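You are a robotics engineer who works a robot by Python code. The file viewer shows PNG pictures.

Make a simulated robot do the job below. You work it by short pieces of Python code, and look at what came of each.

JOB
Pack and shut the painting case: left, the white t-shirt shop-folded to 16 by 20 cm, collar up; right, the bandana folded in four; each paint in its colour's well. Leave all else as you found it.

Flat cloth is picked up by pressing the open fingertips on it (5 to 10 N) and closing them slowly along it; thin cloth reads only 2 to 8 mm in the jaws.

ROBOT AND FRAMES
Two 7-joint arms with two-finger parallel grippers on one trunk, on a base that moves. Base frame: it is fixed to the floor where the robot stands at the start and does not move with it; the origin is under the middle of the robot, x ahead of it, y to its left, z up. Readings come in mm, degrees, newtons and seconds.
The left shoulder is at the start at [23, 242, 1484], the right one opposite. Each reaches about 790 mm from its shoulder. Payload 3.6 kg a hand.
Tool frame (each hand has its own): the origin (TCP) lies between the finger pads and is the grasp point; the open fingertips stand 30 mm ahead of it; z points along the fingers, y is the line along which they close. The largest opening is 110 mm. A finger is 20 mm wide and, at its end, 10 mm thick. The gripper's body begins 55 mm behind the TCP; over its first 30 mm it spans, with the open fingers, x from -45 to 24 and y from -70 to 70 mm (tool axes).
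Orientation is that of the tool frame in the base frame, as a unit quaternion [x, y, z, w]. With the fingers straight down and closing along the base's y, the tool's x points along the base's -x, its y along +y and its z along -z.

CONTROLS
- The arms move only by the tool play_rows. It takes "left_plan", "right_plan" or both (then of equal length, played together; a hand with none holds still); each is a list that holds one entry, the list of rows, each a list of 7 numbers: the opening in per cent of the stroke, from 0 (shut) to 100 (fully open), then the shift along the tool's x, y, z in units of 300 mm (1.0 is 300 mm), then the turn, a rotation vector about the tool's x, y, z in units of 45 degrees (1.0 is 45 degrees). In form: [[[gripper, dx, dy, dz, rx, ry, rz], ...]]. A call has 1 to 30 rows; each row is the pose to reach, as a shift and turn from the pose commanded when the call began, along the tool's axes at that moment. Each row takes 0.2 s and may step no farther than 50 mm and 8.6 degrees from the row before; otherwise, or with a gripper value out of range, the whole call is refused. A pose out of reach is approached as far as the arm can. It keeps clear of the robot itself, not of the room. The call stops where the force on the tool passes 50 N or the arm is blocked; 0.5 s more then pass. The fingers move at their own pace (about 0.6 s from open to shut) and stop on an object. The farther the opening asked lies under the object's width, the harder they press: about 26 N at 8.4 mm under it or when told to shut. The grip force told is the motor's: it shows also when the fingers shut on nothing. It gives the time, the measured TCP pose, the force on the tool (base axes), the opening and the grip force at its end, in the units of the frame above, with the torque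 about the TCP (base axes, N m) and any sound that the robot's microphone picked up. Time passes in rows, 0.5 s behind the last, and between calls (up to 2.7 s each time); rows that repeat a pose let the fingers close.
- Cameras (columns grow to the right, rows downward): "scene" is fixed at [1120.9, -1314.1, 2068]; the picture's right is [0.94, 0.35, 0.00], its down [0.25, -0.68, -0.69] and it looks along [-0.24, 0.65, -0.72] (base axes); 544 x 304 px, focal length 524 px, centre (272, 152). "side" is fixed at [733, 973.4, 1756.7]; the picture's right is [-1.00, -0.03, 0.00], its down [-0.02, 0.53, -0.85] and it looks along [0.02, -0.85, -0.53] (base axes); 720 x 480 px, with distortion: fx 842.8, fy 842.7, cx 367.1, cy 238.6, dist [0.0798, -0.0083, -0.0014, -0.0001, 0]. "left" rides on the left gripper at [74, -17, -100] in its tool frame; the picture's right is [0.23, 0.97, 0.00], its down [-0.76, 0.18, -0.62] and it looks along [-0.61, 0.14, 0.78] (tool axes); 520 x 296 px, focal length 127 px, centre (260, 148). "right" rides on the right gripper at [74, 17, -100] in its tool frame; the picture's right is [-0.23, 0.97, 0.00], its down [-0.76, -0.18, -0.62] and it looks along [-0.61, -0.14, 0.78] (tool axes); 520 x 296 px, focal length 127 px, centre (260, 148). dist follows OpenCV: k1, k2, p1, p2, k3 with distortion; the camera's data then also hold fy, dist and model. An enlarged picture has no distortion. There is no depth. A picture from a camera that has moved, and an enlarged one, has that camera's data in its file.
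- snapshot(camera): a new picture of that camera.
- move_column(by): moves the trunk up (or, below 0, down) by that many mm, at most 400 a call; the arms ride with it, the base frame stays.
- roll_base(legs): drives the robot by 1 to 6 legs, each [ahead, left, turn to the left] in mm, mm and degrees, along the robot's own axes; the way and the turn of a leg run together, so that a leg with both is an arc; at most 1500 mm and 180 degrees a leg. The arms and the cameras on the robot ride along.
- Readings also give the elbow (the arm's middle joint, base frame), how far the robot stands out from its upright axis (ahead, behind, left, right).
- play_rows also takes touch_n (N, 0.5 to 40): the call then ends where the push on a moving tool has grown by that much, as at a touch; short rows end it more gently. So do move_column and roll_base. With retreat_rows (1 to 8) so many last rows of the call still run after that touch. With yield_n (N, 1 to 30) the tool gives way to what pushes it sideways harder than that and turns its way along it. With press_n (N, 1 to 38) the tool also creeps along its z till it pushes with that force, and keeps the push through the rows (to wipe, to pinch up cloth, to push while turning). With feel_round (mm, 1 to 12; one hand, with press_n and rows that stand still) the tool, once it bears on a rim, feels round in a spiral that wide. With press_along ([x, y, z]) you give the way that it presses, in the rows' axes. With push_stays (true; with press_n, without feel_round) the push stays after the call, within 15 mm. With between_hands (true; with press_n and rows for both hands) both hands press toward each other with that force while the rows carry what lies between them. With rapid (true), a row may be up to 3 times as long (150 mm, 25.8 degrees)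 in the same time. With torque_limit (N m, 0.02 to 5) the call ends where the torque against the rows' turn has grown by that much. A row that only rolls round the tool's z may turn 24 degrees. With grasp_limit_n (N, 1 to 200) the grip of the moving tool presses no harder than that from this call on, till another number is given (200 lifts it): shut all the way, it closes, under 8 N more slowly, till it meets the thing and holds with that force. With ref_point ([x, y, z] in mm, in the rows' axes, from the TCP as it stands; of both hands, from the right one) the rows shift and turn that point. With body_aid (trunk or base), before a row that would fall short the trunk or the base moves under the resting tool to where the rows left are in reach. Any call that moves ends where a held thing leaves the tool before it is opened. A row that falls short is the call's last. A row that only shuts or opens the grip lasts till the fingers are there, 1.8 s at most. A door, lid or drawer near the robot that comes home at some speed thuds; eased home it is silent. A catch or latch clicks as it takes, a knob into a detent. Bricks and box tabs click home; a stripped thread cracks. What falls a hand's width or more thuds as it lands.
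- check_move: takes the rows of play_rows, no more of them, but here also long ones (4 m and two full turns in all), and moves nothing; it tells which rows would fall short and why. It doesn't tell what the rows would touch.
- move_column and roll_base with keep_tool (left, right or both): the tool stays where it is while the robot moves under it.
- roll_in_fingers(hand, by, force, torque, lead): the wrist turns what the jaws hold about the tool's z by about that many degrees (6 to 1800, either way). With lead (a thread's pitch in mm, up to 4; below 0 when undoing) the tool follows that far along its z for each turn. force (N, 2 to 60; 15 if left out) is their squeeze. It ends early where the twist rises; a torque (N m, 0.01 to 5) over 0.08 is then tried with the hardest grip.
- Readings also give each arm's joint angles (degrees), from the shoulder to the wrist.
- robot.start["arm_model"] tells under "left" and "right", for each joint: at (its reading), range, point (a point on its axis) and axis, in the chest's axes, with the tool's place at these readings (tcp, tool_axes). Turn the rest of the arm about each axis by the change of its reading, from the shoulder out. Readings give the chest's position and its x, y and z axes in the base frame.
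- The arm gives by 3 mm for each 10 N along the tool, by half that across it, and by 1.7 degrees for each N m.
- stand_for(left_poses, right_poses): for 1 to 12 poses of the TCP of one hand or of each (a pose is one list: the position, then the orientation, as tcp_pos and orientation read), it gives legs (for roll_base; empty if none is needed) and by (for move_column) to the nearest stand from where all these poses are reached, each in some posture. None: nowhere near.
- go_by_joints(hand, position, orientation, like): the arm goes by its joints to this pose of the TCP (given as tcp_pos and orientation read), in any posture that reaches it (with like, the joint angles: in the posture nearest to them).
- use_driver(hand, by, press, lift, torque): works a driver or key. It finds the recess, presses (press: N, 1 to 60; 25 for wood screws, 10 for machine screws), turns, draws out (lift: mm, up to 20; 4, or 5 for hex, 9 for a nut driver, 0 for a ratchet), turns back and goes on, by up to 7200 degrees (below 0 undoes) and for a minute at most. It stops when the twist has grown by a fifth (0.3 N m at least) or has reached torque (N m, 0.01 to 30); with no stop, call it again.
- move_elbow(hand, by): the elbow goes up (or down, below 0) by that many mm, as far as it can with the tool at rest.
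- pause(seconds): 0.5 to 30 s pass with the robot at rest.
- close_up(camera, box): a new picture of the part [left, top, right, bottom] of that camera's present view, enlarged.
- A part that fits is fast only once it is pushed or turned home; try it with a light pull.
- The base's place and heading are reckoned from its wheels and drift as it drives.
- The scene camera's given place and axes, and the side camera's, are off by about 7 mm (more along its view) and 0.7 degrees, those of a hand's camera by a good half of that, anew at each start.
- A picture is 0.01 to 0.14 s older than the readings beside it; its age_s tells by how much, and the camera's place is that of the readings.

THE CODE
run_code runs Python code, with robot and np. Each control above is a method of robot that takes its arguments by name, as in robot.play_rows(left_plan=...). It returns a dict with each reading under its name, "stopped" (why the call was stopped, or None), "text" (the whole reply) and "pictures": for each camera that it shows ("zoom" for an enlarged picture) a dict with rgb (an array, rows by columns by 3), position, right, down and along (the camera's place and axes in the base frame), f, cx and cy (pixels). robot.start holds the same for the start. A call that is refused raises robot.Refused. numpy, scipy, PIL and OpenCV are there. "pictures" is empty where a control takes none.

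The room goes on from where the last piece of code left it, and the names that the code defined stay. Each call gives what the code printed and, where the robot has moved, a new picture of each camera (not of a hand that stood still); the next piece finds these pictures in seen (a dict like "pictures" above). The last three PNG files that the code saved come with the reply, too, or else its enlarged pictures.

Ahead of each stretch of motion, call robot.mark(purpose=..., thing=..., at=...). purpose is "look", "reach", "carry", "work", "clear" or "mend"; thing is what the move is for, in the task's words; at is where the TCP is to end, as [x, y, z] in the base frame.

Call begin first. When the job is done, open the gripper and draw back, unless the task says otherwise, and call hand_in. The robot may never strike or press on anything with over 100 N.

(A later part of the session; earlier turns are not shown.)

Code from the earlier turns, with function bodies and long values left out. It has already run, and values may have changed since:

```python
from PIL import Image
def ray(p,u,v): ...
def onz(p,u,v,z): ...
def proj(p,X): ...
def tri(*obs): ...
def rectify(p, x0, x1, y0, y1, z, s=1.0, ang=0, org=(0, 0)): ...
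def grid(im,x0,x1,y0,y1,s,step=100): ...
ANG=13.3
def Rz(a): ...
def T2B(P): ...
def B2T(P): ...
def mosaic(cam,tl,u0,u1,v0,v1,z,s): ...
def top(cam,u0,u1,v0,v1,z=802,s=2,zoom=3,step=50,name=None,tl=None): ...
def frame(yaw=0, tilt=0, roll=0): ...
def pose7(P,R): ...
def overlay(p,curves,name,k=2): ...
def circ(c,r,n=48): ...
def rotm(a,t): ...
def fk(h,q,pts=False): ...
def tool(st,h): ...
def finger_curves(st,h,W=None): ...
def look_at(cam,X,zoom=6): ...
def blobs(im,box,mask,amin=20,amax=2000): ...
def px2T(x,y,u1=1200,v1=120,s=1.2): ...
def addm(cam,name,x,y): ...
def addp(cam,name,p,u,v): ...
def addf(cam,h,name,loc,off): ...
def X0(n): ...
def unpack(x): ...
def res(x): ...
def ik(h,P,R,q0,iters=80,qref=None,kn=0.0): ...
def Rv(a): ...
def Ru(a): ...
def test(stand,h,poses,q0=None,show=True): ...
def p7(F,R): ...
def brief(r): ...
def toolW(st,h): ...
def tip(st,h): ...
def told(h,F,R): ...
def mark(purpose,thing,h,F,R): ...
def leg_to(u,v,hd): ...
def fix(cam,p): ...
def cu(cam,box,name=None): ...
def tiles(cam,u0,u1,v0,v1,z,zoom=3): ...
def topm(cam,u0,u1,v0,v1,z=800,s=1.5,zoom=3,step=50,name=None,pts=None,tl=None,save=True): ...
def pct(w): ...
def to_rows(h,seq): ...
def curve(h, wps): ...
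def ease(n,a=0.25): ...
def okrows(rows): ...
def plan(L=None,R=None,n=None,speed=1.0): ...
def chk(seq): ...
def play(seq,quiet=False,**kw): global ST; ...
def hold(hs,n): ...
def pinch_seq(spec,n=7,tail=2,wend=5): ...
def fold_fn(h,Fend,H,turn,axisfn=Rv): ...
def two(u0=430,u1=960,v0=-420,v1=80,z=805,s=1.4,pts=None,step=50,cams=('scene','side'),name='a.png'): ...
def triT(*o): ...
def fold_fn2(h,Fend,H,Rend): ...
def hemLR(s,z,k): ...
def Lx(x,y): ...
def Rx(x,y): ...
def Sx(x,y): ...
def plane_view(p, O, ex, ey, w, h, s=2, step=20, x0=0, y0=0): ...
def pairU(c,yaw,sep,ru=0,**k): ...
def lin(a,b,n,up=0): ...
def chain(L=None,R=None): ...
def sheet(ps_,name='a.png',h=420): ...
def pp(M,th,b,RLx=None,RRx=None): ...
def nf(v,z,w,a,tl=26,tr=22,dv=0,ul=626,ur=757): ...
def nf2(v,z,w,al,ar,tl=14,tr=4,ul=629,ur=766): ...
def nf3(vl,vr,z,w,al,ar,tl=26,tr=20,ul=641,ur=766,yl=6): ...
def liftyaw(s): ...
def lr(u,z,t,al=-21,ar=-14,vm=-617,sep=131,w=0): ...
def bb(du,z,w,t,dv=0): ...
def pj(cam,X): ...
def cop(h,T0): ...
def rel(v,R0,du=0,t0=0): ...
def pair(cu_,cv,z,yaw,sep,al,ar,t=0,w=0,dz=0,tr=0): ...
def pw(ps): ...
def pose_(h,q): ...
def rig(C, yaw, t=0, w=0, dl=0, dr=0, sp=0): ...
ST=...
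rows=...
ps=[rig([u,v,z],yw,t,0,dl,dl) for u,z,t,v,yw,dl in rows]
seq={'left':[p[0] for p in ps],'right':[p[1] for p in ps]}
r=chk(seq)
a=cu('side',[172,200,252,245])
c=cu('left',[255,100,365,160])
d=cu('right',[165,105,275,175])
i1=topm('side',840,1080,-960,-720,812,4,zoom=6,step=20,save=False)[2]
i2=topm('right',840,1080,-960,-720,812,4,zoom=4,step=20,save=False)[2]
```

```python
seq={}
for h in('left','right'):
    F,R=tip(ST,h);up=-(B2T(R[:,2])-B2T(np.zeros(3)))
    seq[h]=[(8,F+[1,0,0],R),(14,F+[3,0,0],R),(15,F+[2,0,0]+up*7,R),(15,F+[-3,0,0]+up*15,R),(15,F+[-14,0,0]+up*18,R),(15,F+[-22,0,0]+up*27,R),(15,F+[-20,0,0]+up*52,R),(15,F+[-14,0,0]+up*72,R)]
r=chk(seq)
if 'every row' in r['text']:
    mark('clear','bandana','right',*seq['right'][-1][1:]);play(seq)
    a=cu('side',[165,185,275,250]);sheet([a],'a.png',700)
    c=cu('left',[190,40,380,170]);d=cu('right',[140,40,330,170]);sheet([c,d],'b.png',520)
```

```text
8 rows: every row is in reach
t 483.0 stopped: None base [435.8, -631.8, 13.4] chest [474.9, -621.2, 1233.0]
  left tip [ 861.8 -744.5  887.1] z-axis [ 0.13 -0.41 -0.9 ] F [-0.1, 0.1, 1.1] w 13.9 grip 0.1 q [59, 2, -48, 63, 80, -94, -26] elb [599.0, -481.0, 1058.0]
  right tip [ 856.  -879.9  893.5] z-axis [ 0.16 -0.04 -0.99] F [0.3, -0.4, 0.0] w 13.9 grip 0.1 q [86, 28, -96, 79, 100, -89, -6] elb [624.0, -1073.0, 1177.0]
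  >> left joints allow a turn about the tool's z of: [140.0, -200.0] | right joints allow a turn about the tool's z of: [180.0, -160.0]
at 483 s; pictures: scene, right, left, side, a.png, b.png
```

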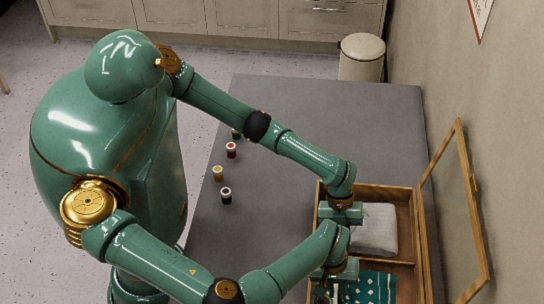

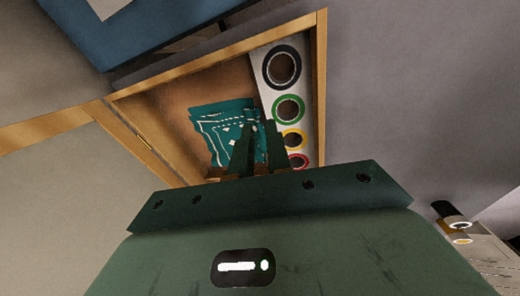

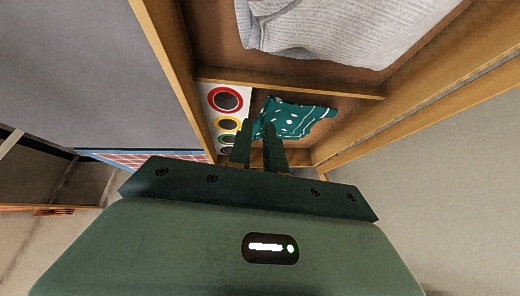

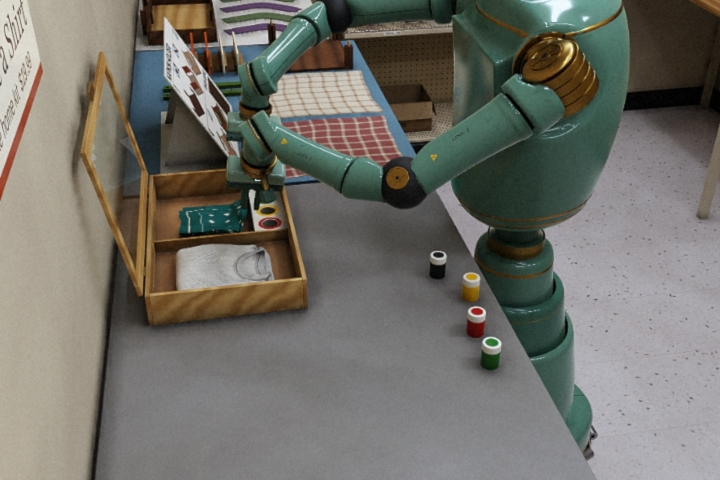

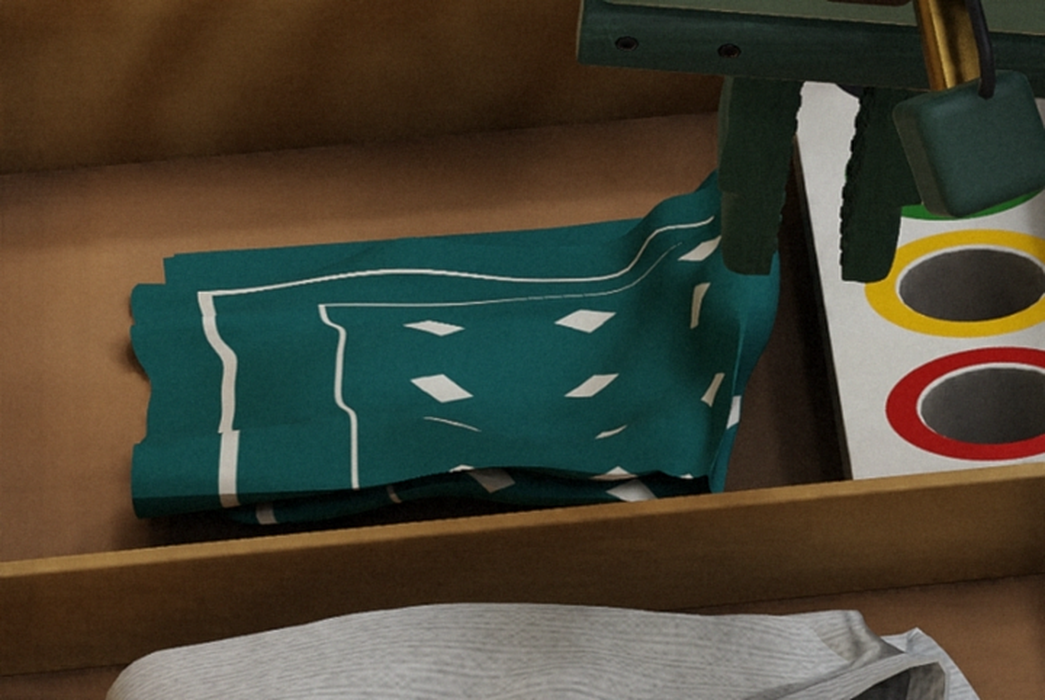

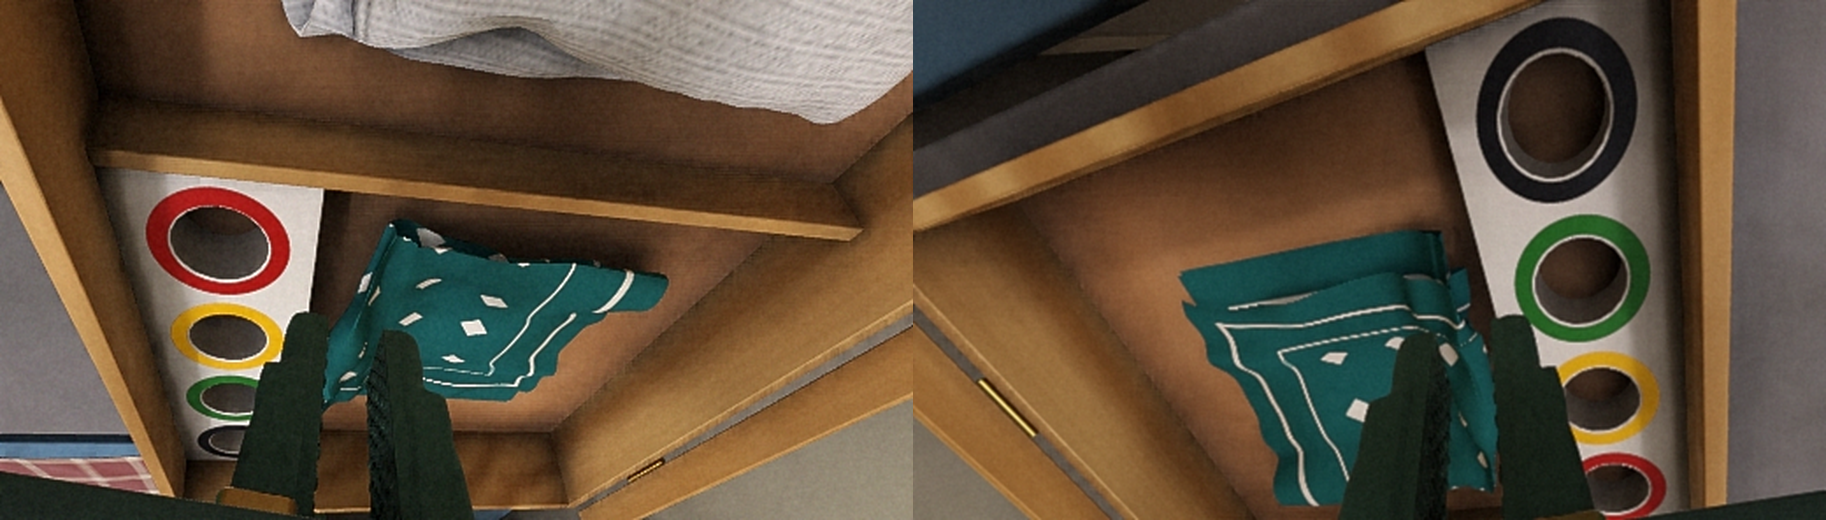

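```python
i1=topm('left',840,1040,-930,-730,812,4.5,zoom=4,step=10,save=False)[2];i2=topm('right',840,1040,-930,-730,812,4.5,zoom=4,step=10,save=False)[2]
Image.fromarray(np.hstack([i1,i2])).save('a.png')
c=cu('left',[235,85,315,145]);d=cu('right',[215,88,295,148]);sheet([c,d],'b.png',540)
```

```text
at 483 s; pictures: a.png, b.png
```

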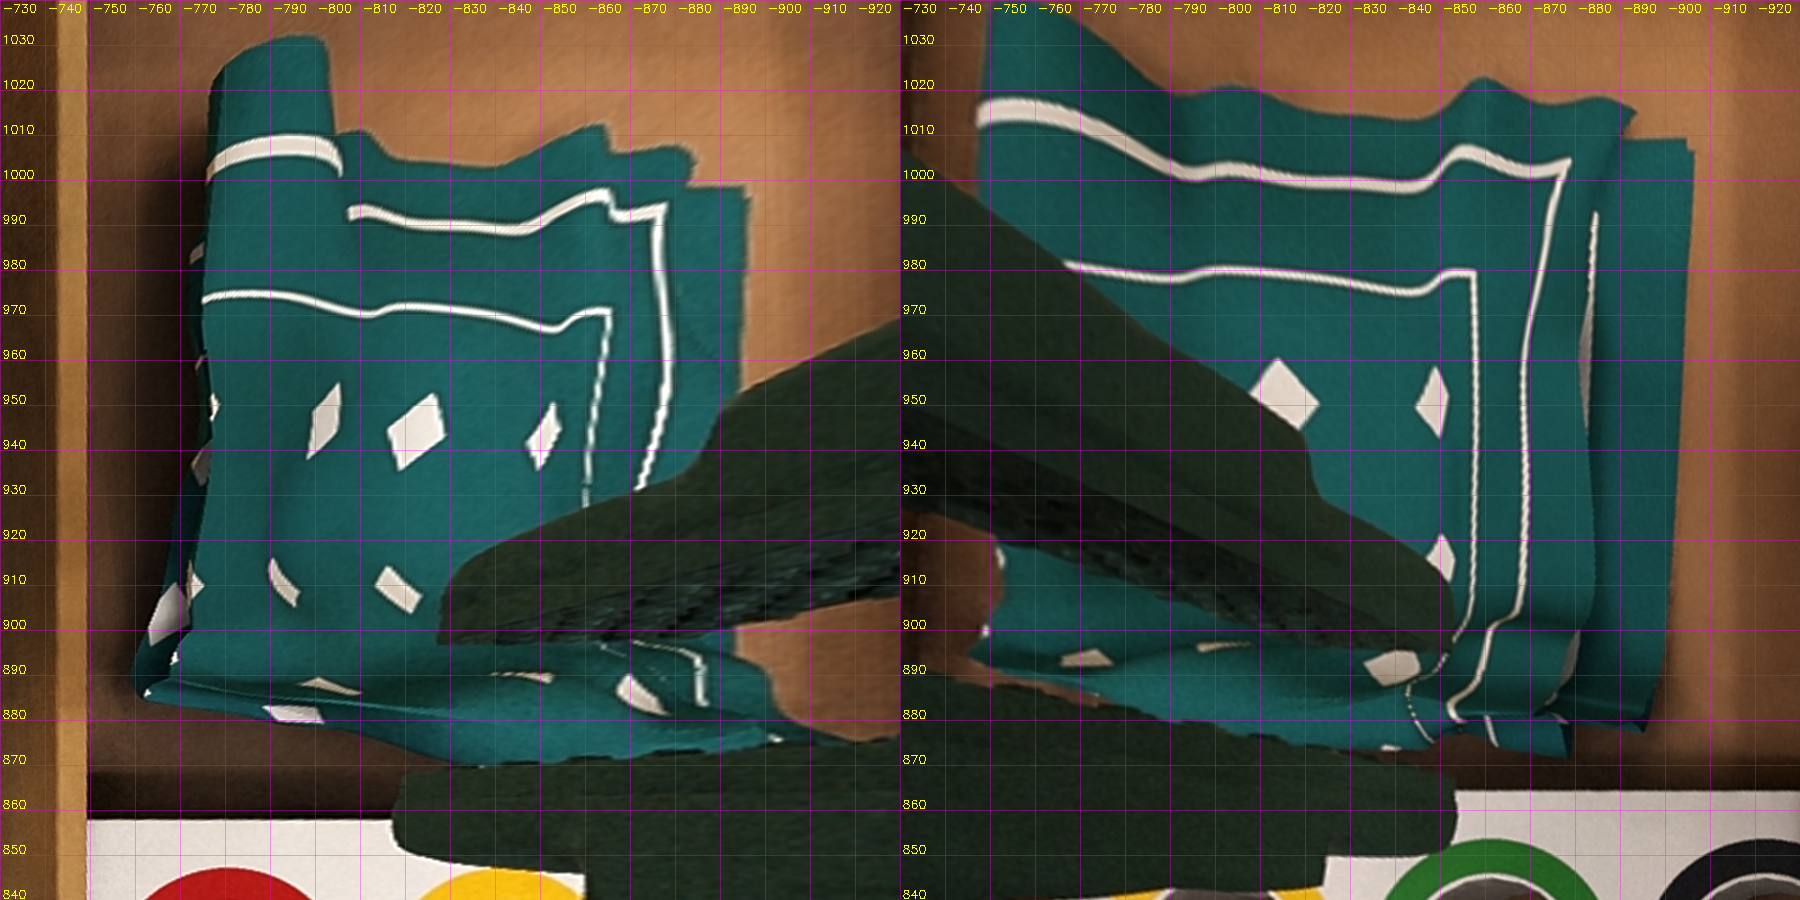

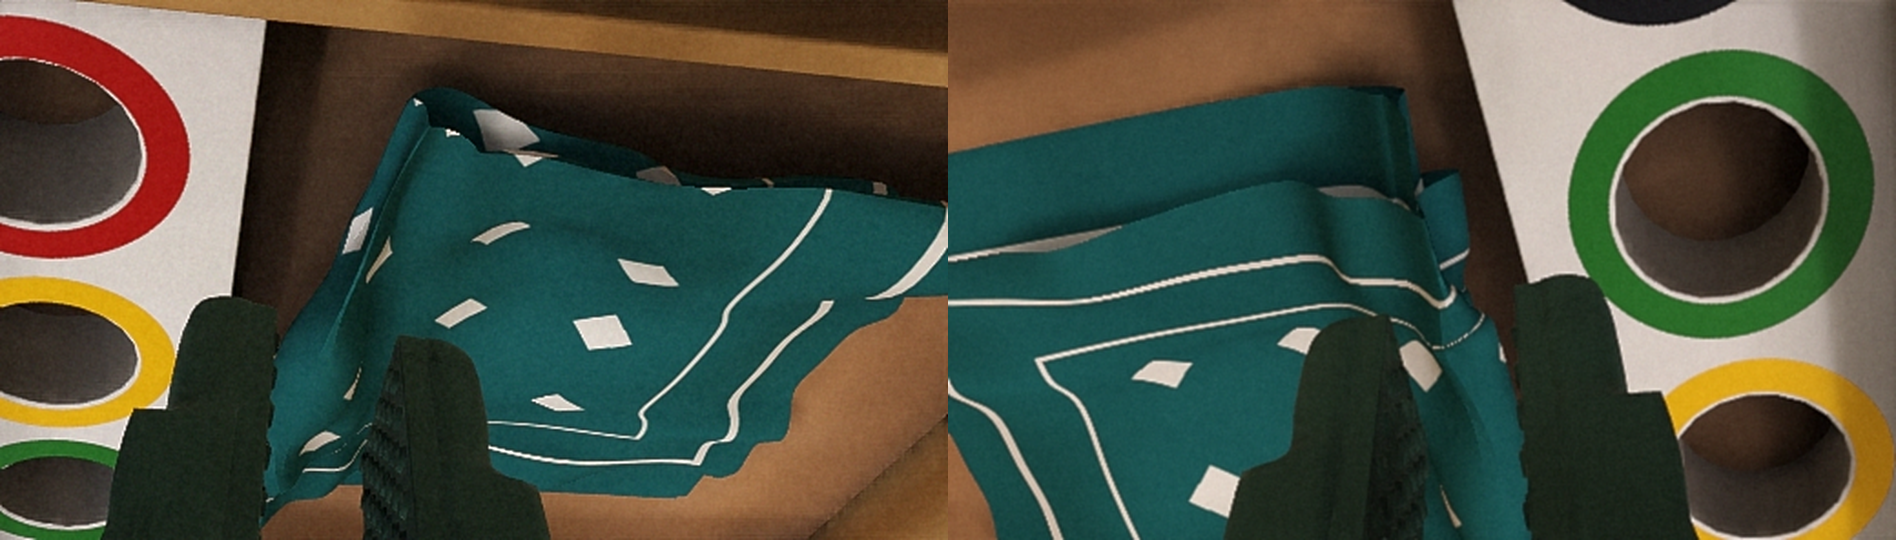

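```python
def st(v,R0,dz,du):
    return [(0,np.array([u+du,v,z+dz],float),Rv(t)@R0) for u,z,t in((898,868,12),(906,848,13),(897,836,11),(885,826,8),(877,818,6),(875,812,5),(875,811.5,5))]
RL0=Ru(-25)@frame(-90);RR0=Ru(0)@frame(90)
L=st(-787,RL0,4,-2);Rr=st(-866,RR0,0,2)
F0,R0=tip(ST,'left');F1,R1=tip(ST,'right')
L=[(7,np.array([880,-762,884.]),Rv(10)@RL0)]+L;Rr=[(7,np.array([878,-873,886.]),Rv(10)@RR0)]+Rr
seq={'left':L,'right':Rr};print([okrows(to_rows(h,seq[h])) for h in seq]);r=chk(seq)
if 'every row' in r['text']:
    mark('work','bandana','right',*Rr[-1][1:]);play(seq)
    c=cu('left',[190,60,380,170]);d=cu('right',[140,60,330,170]);sheet([c,d],'b.png',520)
```

```text
[np.True_, np.True_]
8 rows: every row is in reach
t 485.0 stopped: None base [435.8, -631.8, 13.4] chest [474.9, -621.2, 1233.1]
  left tip [ 874.1 -787.4  815.7] z-axis [ 0.08 -0.42 -0.9 ] F [-0.1, 0.4, 1.0] w 0.0 grip 18.3 q [66, -14, -46, 22, 75, -74, -48] elb [604.0, -569.0, 1097.0]
  right tip [ 876.7 -866.3  811.4] z-axis [ 0.09 -0.   -1.  ] F [0.4, -0.2, 0.6] w 0.0 grip 20.4 q [76, 16, -92, 55, 98, -82, -25] elb [627.0, -1016.0, 1125.0]
  >> left joints allow a turn about the tool's z of: [120.0, -220.0] | right joints allow a turn about the tool's z of: [200.0, -140.0]
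at 485 s; pictures: scene, right, left, side, b.png
```

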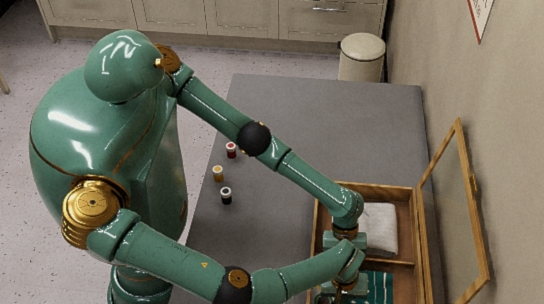

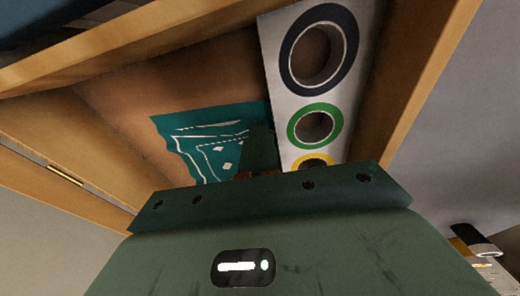

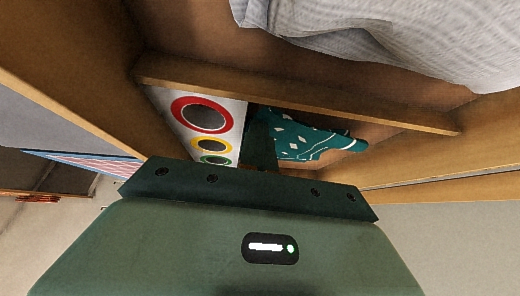

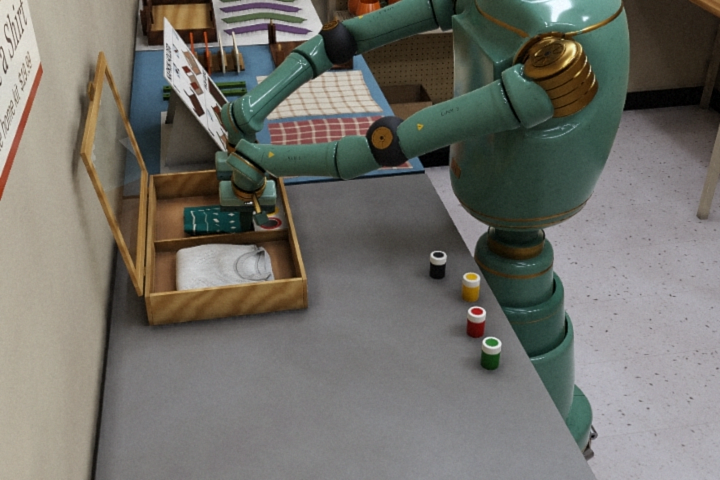

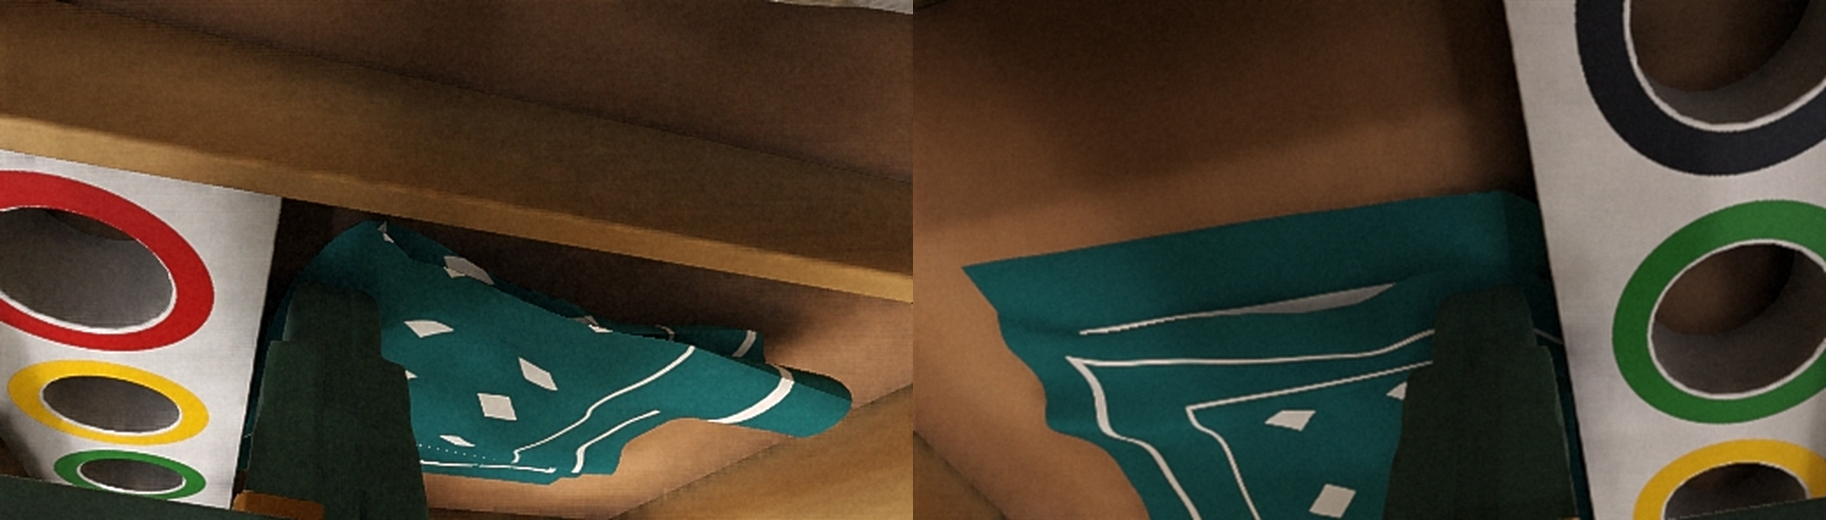

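```python
a=cu('side',[420,240,520,380]);b=cu('scene',[195,115,265,215]);sheet([a,b],'a.png',600)
POT={'green':(501,-277),'red':(499.5,-365),'yellow':(476,-470),'black':(517,-556)}
WELL={'red':(825,-760),'yellow':(825,-814),'green':(825,-869),'black':(825,-924)}
LEAN={'left':-32,'right':20}
def gp(h,uv,z,yaw,w,back=7):
    R=Rz(yaw)@Ru(LEAN[h])@frame(-90 if h=='left' else 90);d=Rz(-ANG)@R[:,2]
    return (w,np.array([uv[0],uv[1],z],float)+back*d,R)
for yl,yr in((-35,45),(-50,60),(-20,30)):
    print(yl,yr)
    chain(L=[gp('left',(850,-760),920,0,50),gp('left',(680,-560),940,yl/2,50),gp('left',POT['red'],900,yl,50),gp('left',POT['red'],842,yl,50),gp('left',POT['yellow'],900,yl,50),gp('left',POT['yellow'],842,yl,50),gp('left',POT['green'],900,yl,50),gp('left',POT['green'],842,yl,50)])
    chain(R=[gp('right',(850,-866),920,0,50),gp('right',(680,-720),940,yr/2,50),gp('right',POT['black'],900,yr,50),gp('right',POT['black'],842,yr,50)])
chain(L=[gp('left',WELL['red'],920,0,50),gp('left',WELL['red'],849,0,50),gp('left',WELL['yellow'],849,0,50),gp('left',WELL['green'],920,12,50),gp('left',WELL['green'],849,12,50),gp('left',WELL['green'],849,0,50)])
chain(R=[gp('right',WELL['black'],920,0,50),gp('right',WELL['black'],849,0,50)])
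```

```text
-35 45
8 rows: every row is in reach
4 rows: right hand would fall short: row 3, 4 (row 3: the arm would meet the other arm; short by 123.0 mm and 12.0 degrees; the last pose is in reach with the trunk moved by 50.0 mm; with body_aid the robot looks for a place from which the rows are in reach)
-50 60
8 rows: every row is in reach
4 rows: right hand would fall short: row 3, 4 (row 3: the arm would meet the other arm; short by 144.0 mm and 18.0 degrees; the last pose is in reach with the trunk moved by 50.0 mm; with body_aid the robot looks for a place from which the rows are in reach)
-20 30
8 rows: every row is in reach
4 rows: right hand would fall short: row 3, 4 (row 3: the arm would meet the other arm; short by 79.0 mm and 5.0 degrees; the last pose is in reach with the trunk moved by 50.0 mm; with body_aid the robot looks for a place from which the rows are in reach)
6 rows: left hand would fall short: row 4, 5 (row 4: the arm would meet the other arm; short by 35.0 mm and 5.0 degrees; another posture of the arm reaches the last pose; with body_aid the robot looks for a place from which the rows are in reach)
2 rows: every row is in reach
at 485 s; pictures: scene, side, a.png
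```

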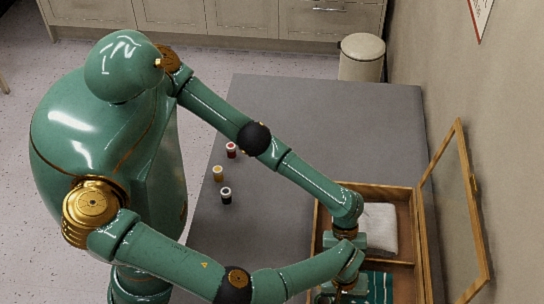

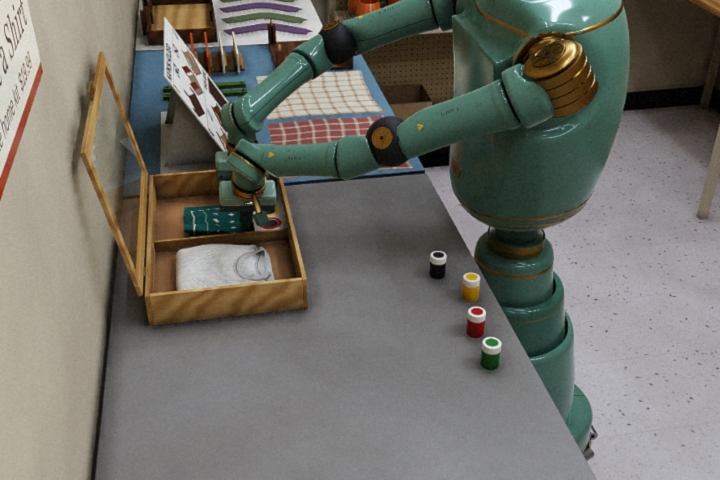

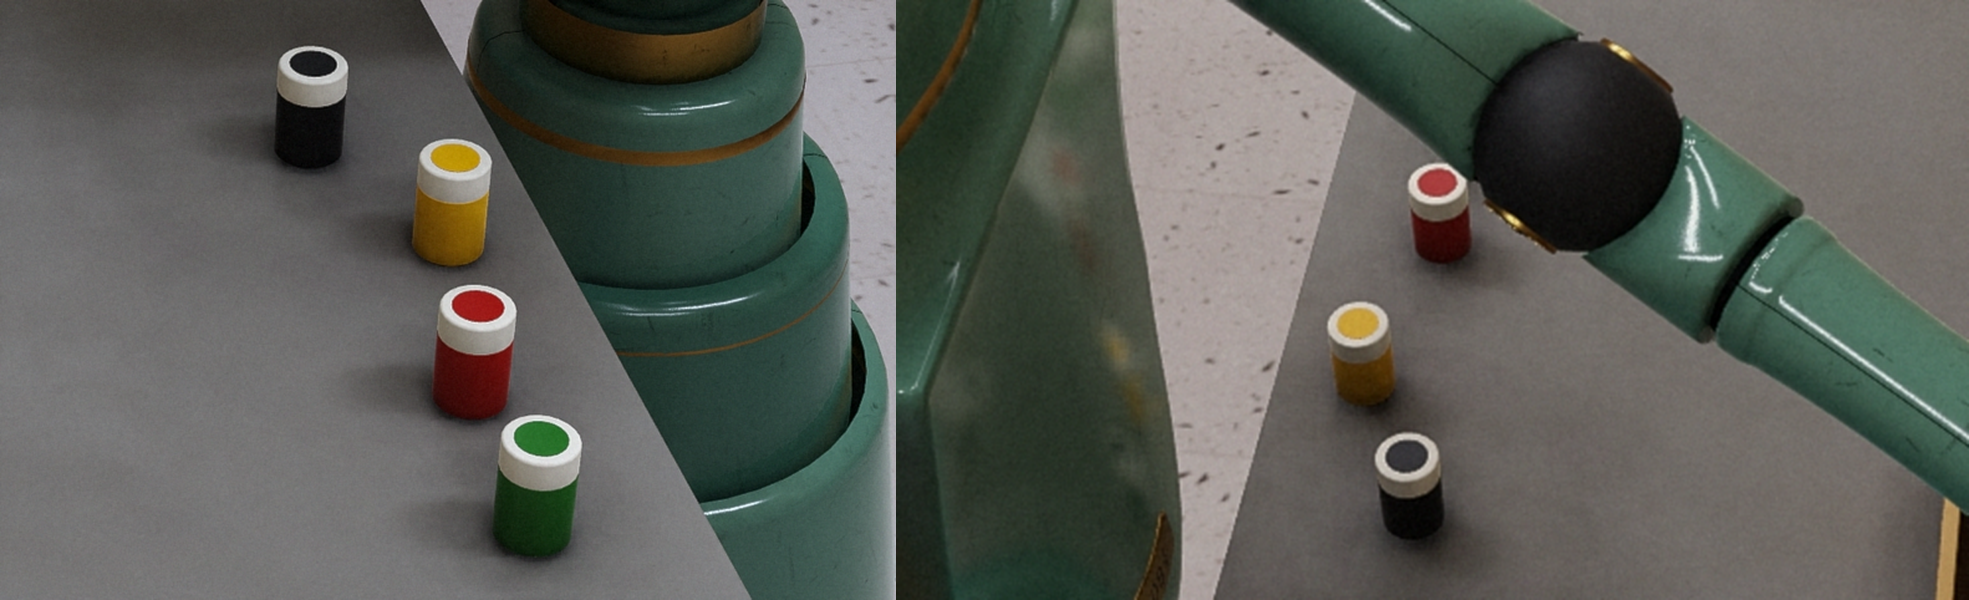

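```python
F0,R0=tip(ST,'left');F1,R1=tip(ST,'right')
for yl,yr in((-35,30),(-35,45),(-35,60)):
    L=[(0,F0+[2,14,45],R0),gp('left',(835,-725),915,-3,14),gp('left',(670,-530),935,yl/2,45),gp('left',(520,-385),905,yl,54),gp('left',POT['red'],884,yl,54)]
    Rr=[(0,F1+[2,0,48],R1),gp('right',(838,-862),915,3,14),gp('right',(690,-715),935,yr/2,45),gp('right',(538,-576),905,yr,54),gp('right',POT['black'],884,yr,54)]
    print(yl,yr);chain(L=L+[gp('left',POT['red'],842,yl,50)],R=Rr+[gp('right',POT['black'],842,yr,50)])
```

```text
-35 30
6 rows: every row is in reach
-35 45
6 rows: every row is in reach
-35 60
6 rows: every row is in reach
at 485 s; pictures: scene, side
```

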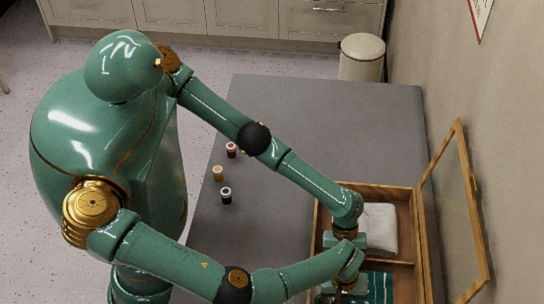

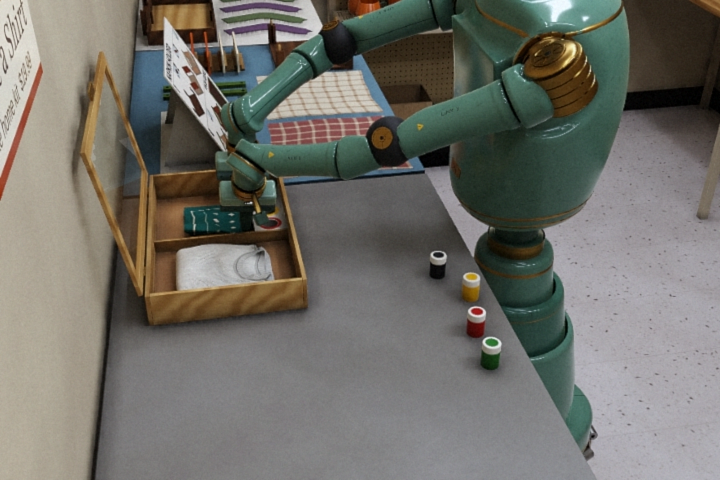

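```python
play(hold(['left','right'],4),press_n=4)
F0,R0=tip(ST,'left');F1,R1=tip(ST,'right');yl,yr=-35,35
L=[(0,F0+[2,14,45],R0),gp('left',(835,-725),915,-3,14),gp('left',(670,-530),935,yl/2,45),gp('left',(520,-385),905,yl,54),gp('left',POT['red'],884,yl,54)]
Rr=[(0,F1+[2,0,48],R1),gp('right',(838,-862),915,3,14),gp('right',(690,-715),935,yr/2,45),gp('right',(538,-576),905,yr,54),gp('right',POT['black'],884,yr,54)]
seq=plan(L=L,R=Rr);r=chk(seq)
if 'every row' in r['text']:
    mark('reach','red paint and black paint','left',*L[-1][1:]);play(seq)
    a=cu('side',[160,180,300,300]);b=cu('scene',[305,190,425,304]);sheet([a,b],'b.png',600)
    i1=topm('left',455,545,-410,-320,848,8,zoom=4,step=10,save=False)[2];i2=topm('right',472,562,-601,-511,848,8,zoom=4,step=10,save=False)[2]
    Image.fromarray(np.hstack([i1,i2])).save('a.png')
```

```text
t 486.2 stopped: None base [435.8, -631.8, 13.4] chest [474.0, -621.5, 1233.0]
  left tip [ 873.7 -787.6  814.6] z-axis [ 0.08 -0.42 -0.9 ] F [0.1, 0.1, 2.1] w 0.0 grip 17.6 q [66, -15, -46, 21, 75, -74, -49] elb [604.0, -572.0, 1100.0]
  right tip [ 877.4 -866.5  809.7] z-axis [ 0.09 -0.   -1.  ] F [-0.6, -0.6, 4.9] w 0.0 grip 20.6 q [76, 16, -92, 54, 98, -82, -26] elb [628.0, -1014.0, 1123.0]
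  >> left joints allow a turn about the tool's z of: [120.0, -230.0] | right joints allow a turn about the tool's z of: [200.0, -140.0]
19 rows: every row is in reach
t 490.5 stopped: None base [435.8, -631.8, 13.4] chest [475.0, -621.0, 1231.4]
  left tip [ 496.8 -368.6  877.3] z-axis [-0.3  -0.44 -0.85] F [0.5, -0.4, 0.5] w 54.3 grip 0.1 q [-29, 64, 17, 123, 128, -112, -67] elb [284.0, -189.0, 1106.0]
  right tip [ 514.8 -553.5  876.1] z-axis [-0.19  0.28 -0.94] F [0.3, -0.3, 0.2] w 53.7 grip 0.0 q [73, -7, -98, 100, 96, -82, 6] elb [620.0, -890.0, 1105.0]
  >> left joints allow a turn about the tool's z of: [140.0, -250.0] | right joints allow a turn about the tool's z of: [170.0, -170.0]
at 491 s; pictures: scene, right, left, side, b.png, a.png
```

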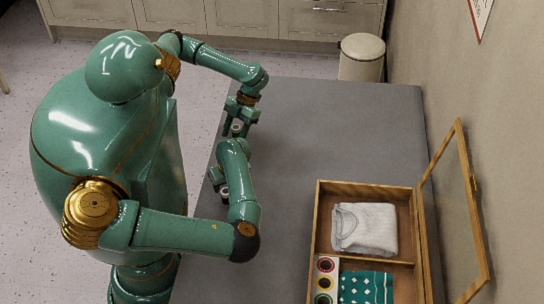

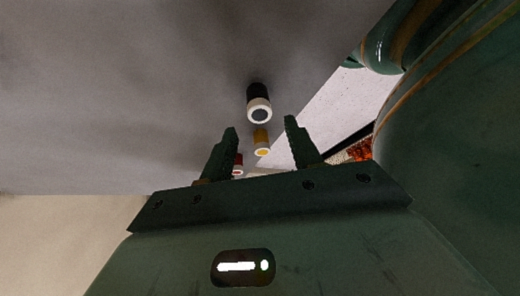

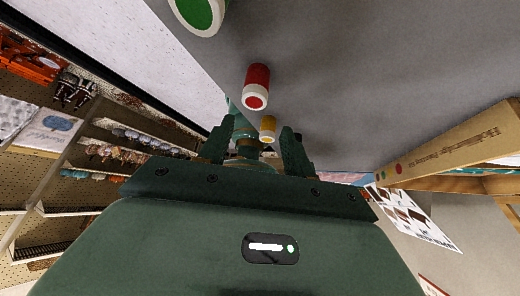

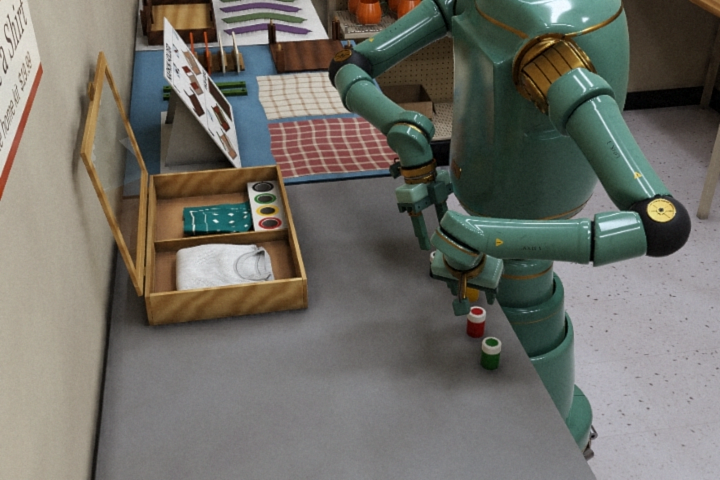

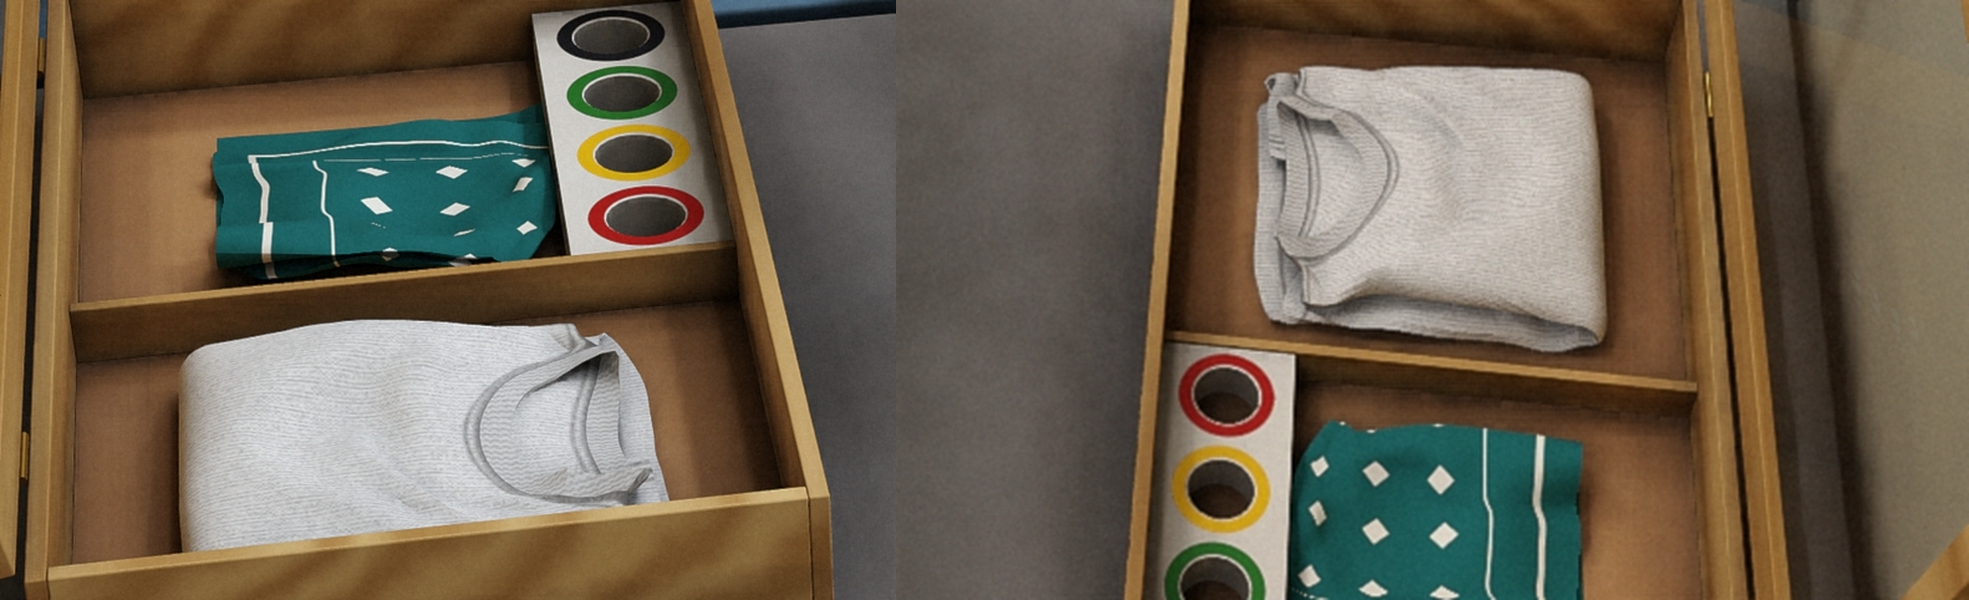

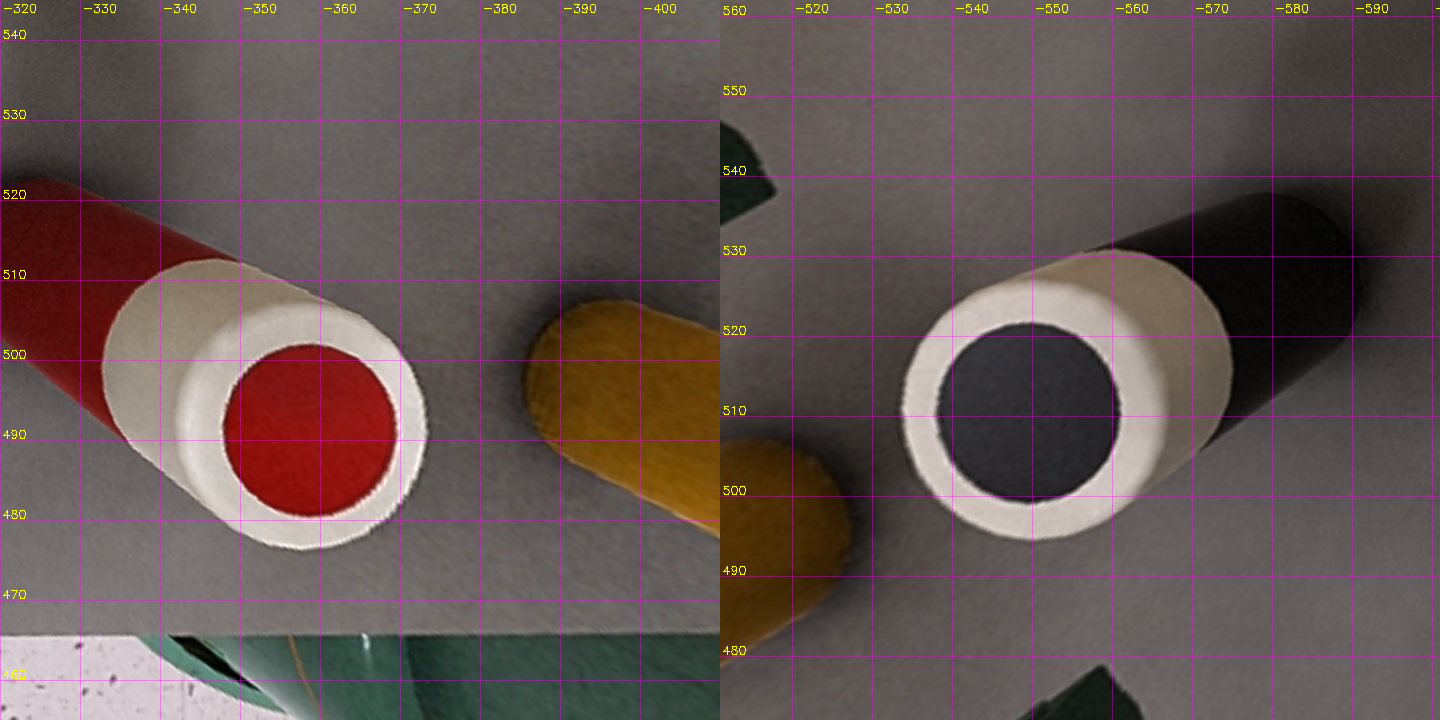

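```python
from scipy import ndimage as ndi
def disc(cam,uv,z,half=22,s=8,zoom=5):
    raw=topm(cam,uv[0]-half,uv[0]+half,uv[1]-half,uv[1]+half,z,s,zoom=zoom,save=False)[0].astype(float)
    n=raw.shape[0];c0=raw[n//2-8:n//2+8,n//2-8:n//2+8].reshape(-1,3).mean(0)
    g=ndi.gaussian_filter(raw[...,2],1);ang=np.linspace(0,2*np.pi,72,endpoint=False);pts=[]
    for t in ang:
        rr=np.arange(2*s,17*s,.5);p=ndi.map_coordinates(g,[n/2+rr*np.sin(t),n/2+rr*np.cos(t)],order=1)
        th=(c0[2]+np.percentile(p,93))/2;i=np.argmax(p>th)
        if i>0 and p.max()-c0[2]>40: pts.append((n/2+rr[i]*np.cos(t),n/2+rr[i]*np.sin(t)))
    pts=np.array(pts)
    for it in range(4):
        A_=np.c_[2*pts,np.ones(len(pts))];x=np.linalg.lstsq(A_,(pts**2).sum(1),rcond=None)[0];r_=np.sqrt(x[2]+x[0]**2+x[1]**2)
        e=np.abs(np.linalg.norm(pts-x[:2],axis=1)-r_);pts=pts[e<max(2,2.5*np.median(e))]
    return np.array([uv[0]+half-(x[1]+.5)/s,uv[1]+half-(x[0]+.5)/s]).round(1),round(2*r_/s,2),len(pts)
for cam,uv in(('side',(501,-277)),('side',(499,-365)),('left',(491.4,-358.8)),('right',(510.5,-549.6))):
    print(cam,disc(cam,uv,848,zoom=6))
for h in('left','right'):
    p=fix(h,cu(h,[200,60,320,140]));print(h,B2T(p['position']).round(1))
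```

```text
side (array([ 501.2, -276.8]), np.float64(22.13), 72)
side (array([ 499.2, -365.2]), np.float64(22.09), 68)
left (array([ 491.2, -358.7]), np.float64(21.71), 72)
right (array([ 510.4, -549.6]), np.float64(22.92), 72)
left [ 557.2 -253.   948.9]
right [ 564.7 -656.1  973.2]
at 491 s; pictures: 1516_zoom.png, 1517_zoom.png, 1518_zoom.png
```

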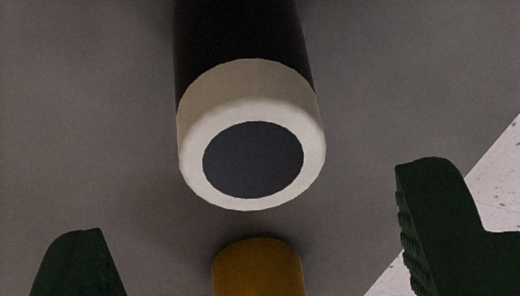

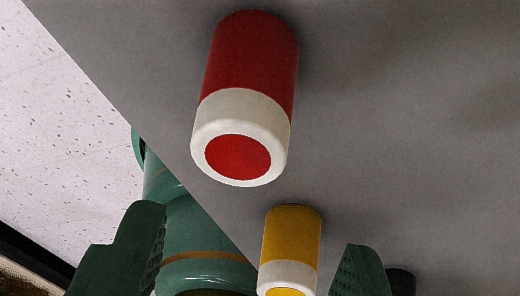

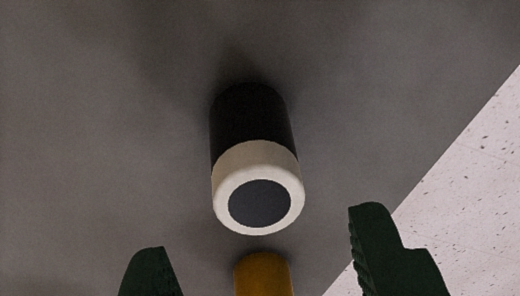

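```python
def pot3(h,uv,z=848):
    c,d,n=disc(h,uv,z,zoom=6);c,d,n=disc(h,c,z,zoom=6);o=B2T(fix(h,cu(h,[200,60,320,140]))['position']);return (o+(np.r_[c,z]-o)*22.1/d).round(1),d,n
pl,pr=(490,-360.6),(512,-552.7)
seq=plan(L=[gp('left',pl,862,yl,52),gp('left',pl,840.5,yl,46)],R=[gp('right',pr,864,yr,52),gp('right',pr,844.5,yr,46)],n=5)
r=chk(seq)
if 'every row' in r['text']:
    play(seq,quiet=True)
    play({h:[(0,*seq[h][-1][1:])]*2 for h in seq},grasp_limit_n=12)
    c=cu('left',[200,70,320,160]);d=cu('right',[200,70,320,160]);sheet([c,d],'a.png',520)
    print(pot3('left',pl),pot3('right',pr))
```

```text
5 rows: every row is in reach
t 492.9 stopped: None base [435.8, -631.8, 13.4] chest [474.5, -621.0, 1232.2]
  left tip [ 488.2 -363.6  834. ] z-axis [-0.3  -0.43 -0.85] F [0.2, -0.2, 0.7] w 31.5 grip 6.3 q [-26, 58, 12, 118, 122, -113, -72] elb [273.0, -206.0, 1078.0]
  right tip [ 511.6 -550.3  838.2] z-axis [-0.2   0.28 -0.94] F [0.6, -0.5, 1.7] w 30.8 grip 7.2 q [68, -7, -101, 95, 91, -79, 2] elb [607.0, -888.0, 1082.0]
  >> left joints allow a turn about the tool's z of: [130.0, -310.0] | right joints allow a turn about the tool's z of: [170.0, -170.0]
(array([ 490.1, -359.7,  846.5]), np.float64(21.56), 72) (array([ 512.3, -554. ,  852.7]), np.float64(23.38), 71)
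at 493 s; pictures: scene, right, left, side, a.png
```

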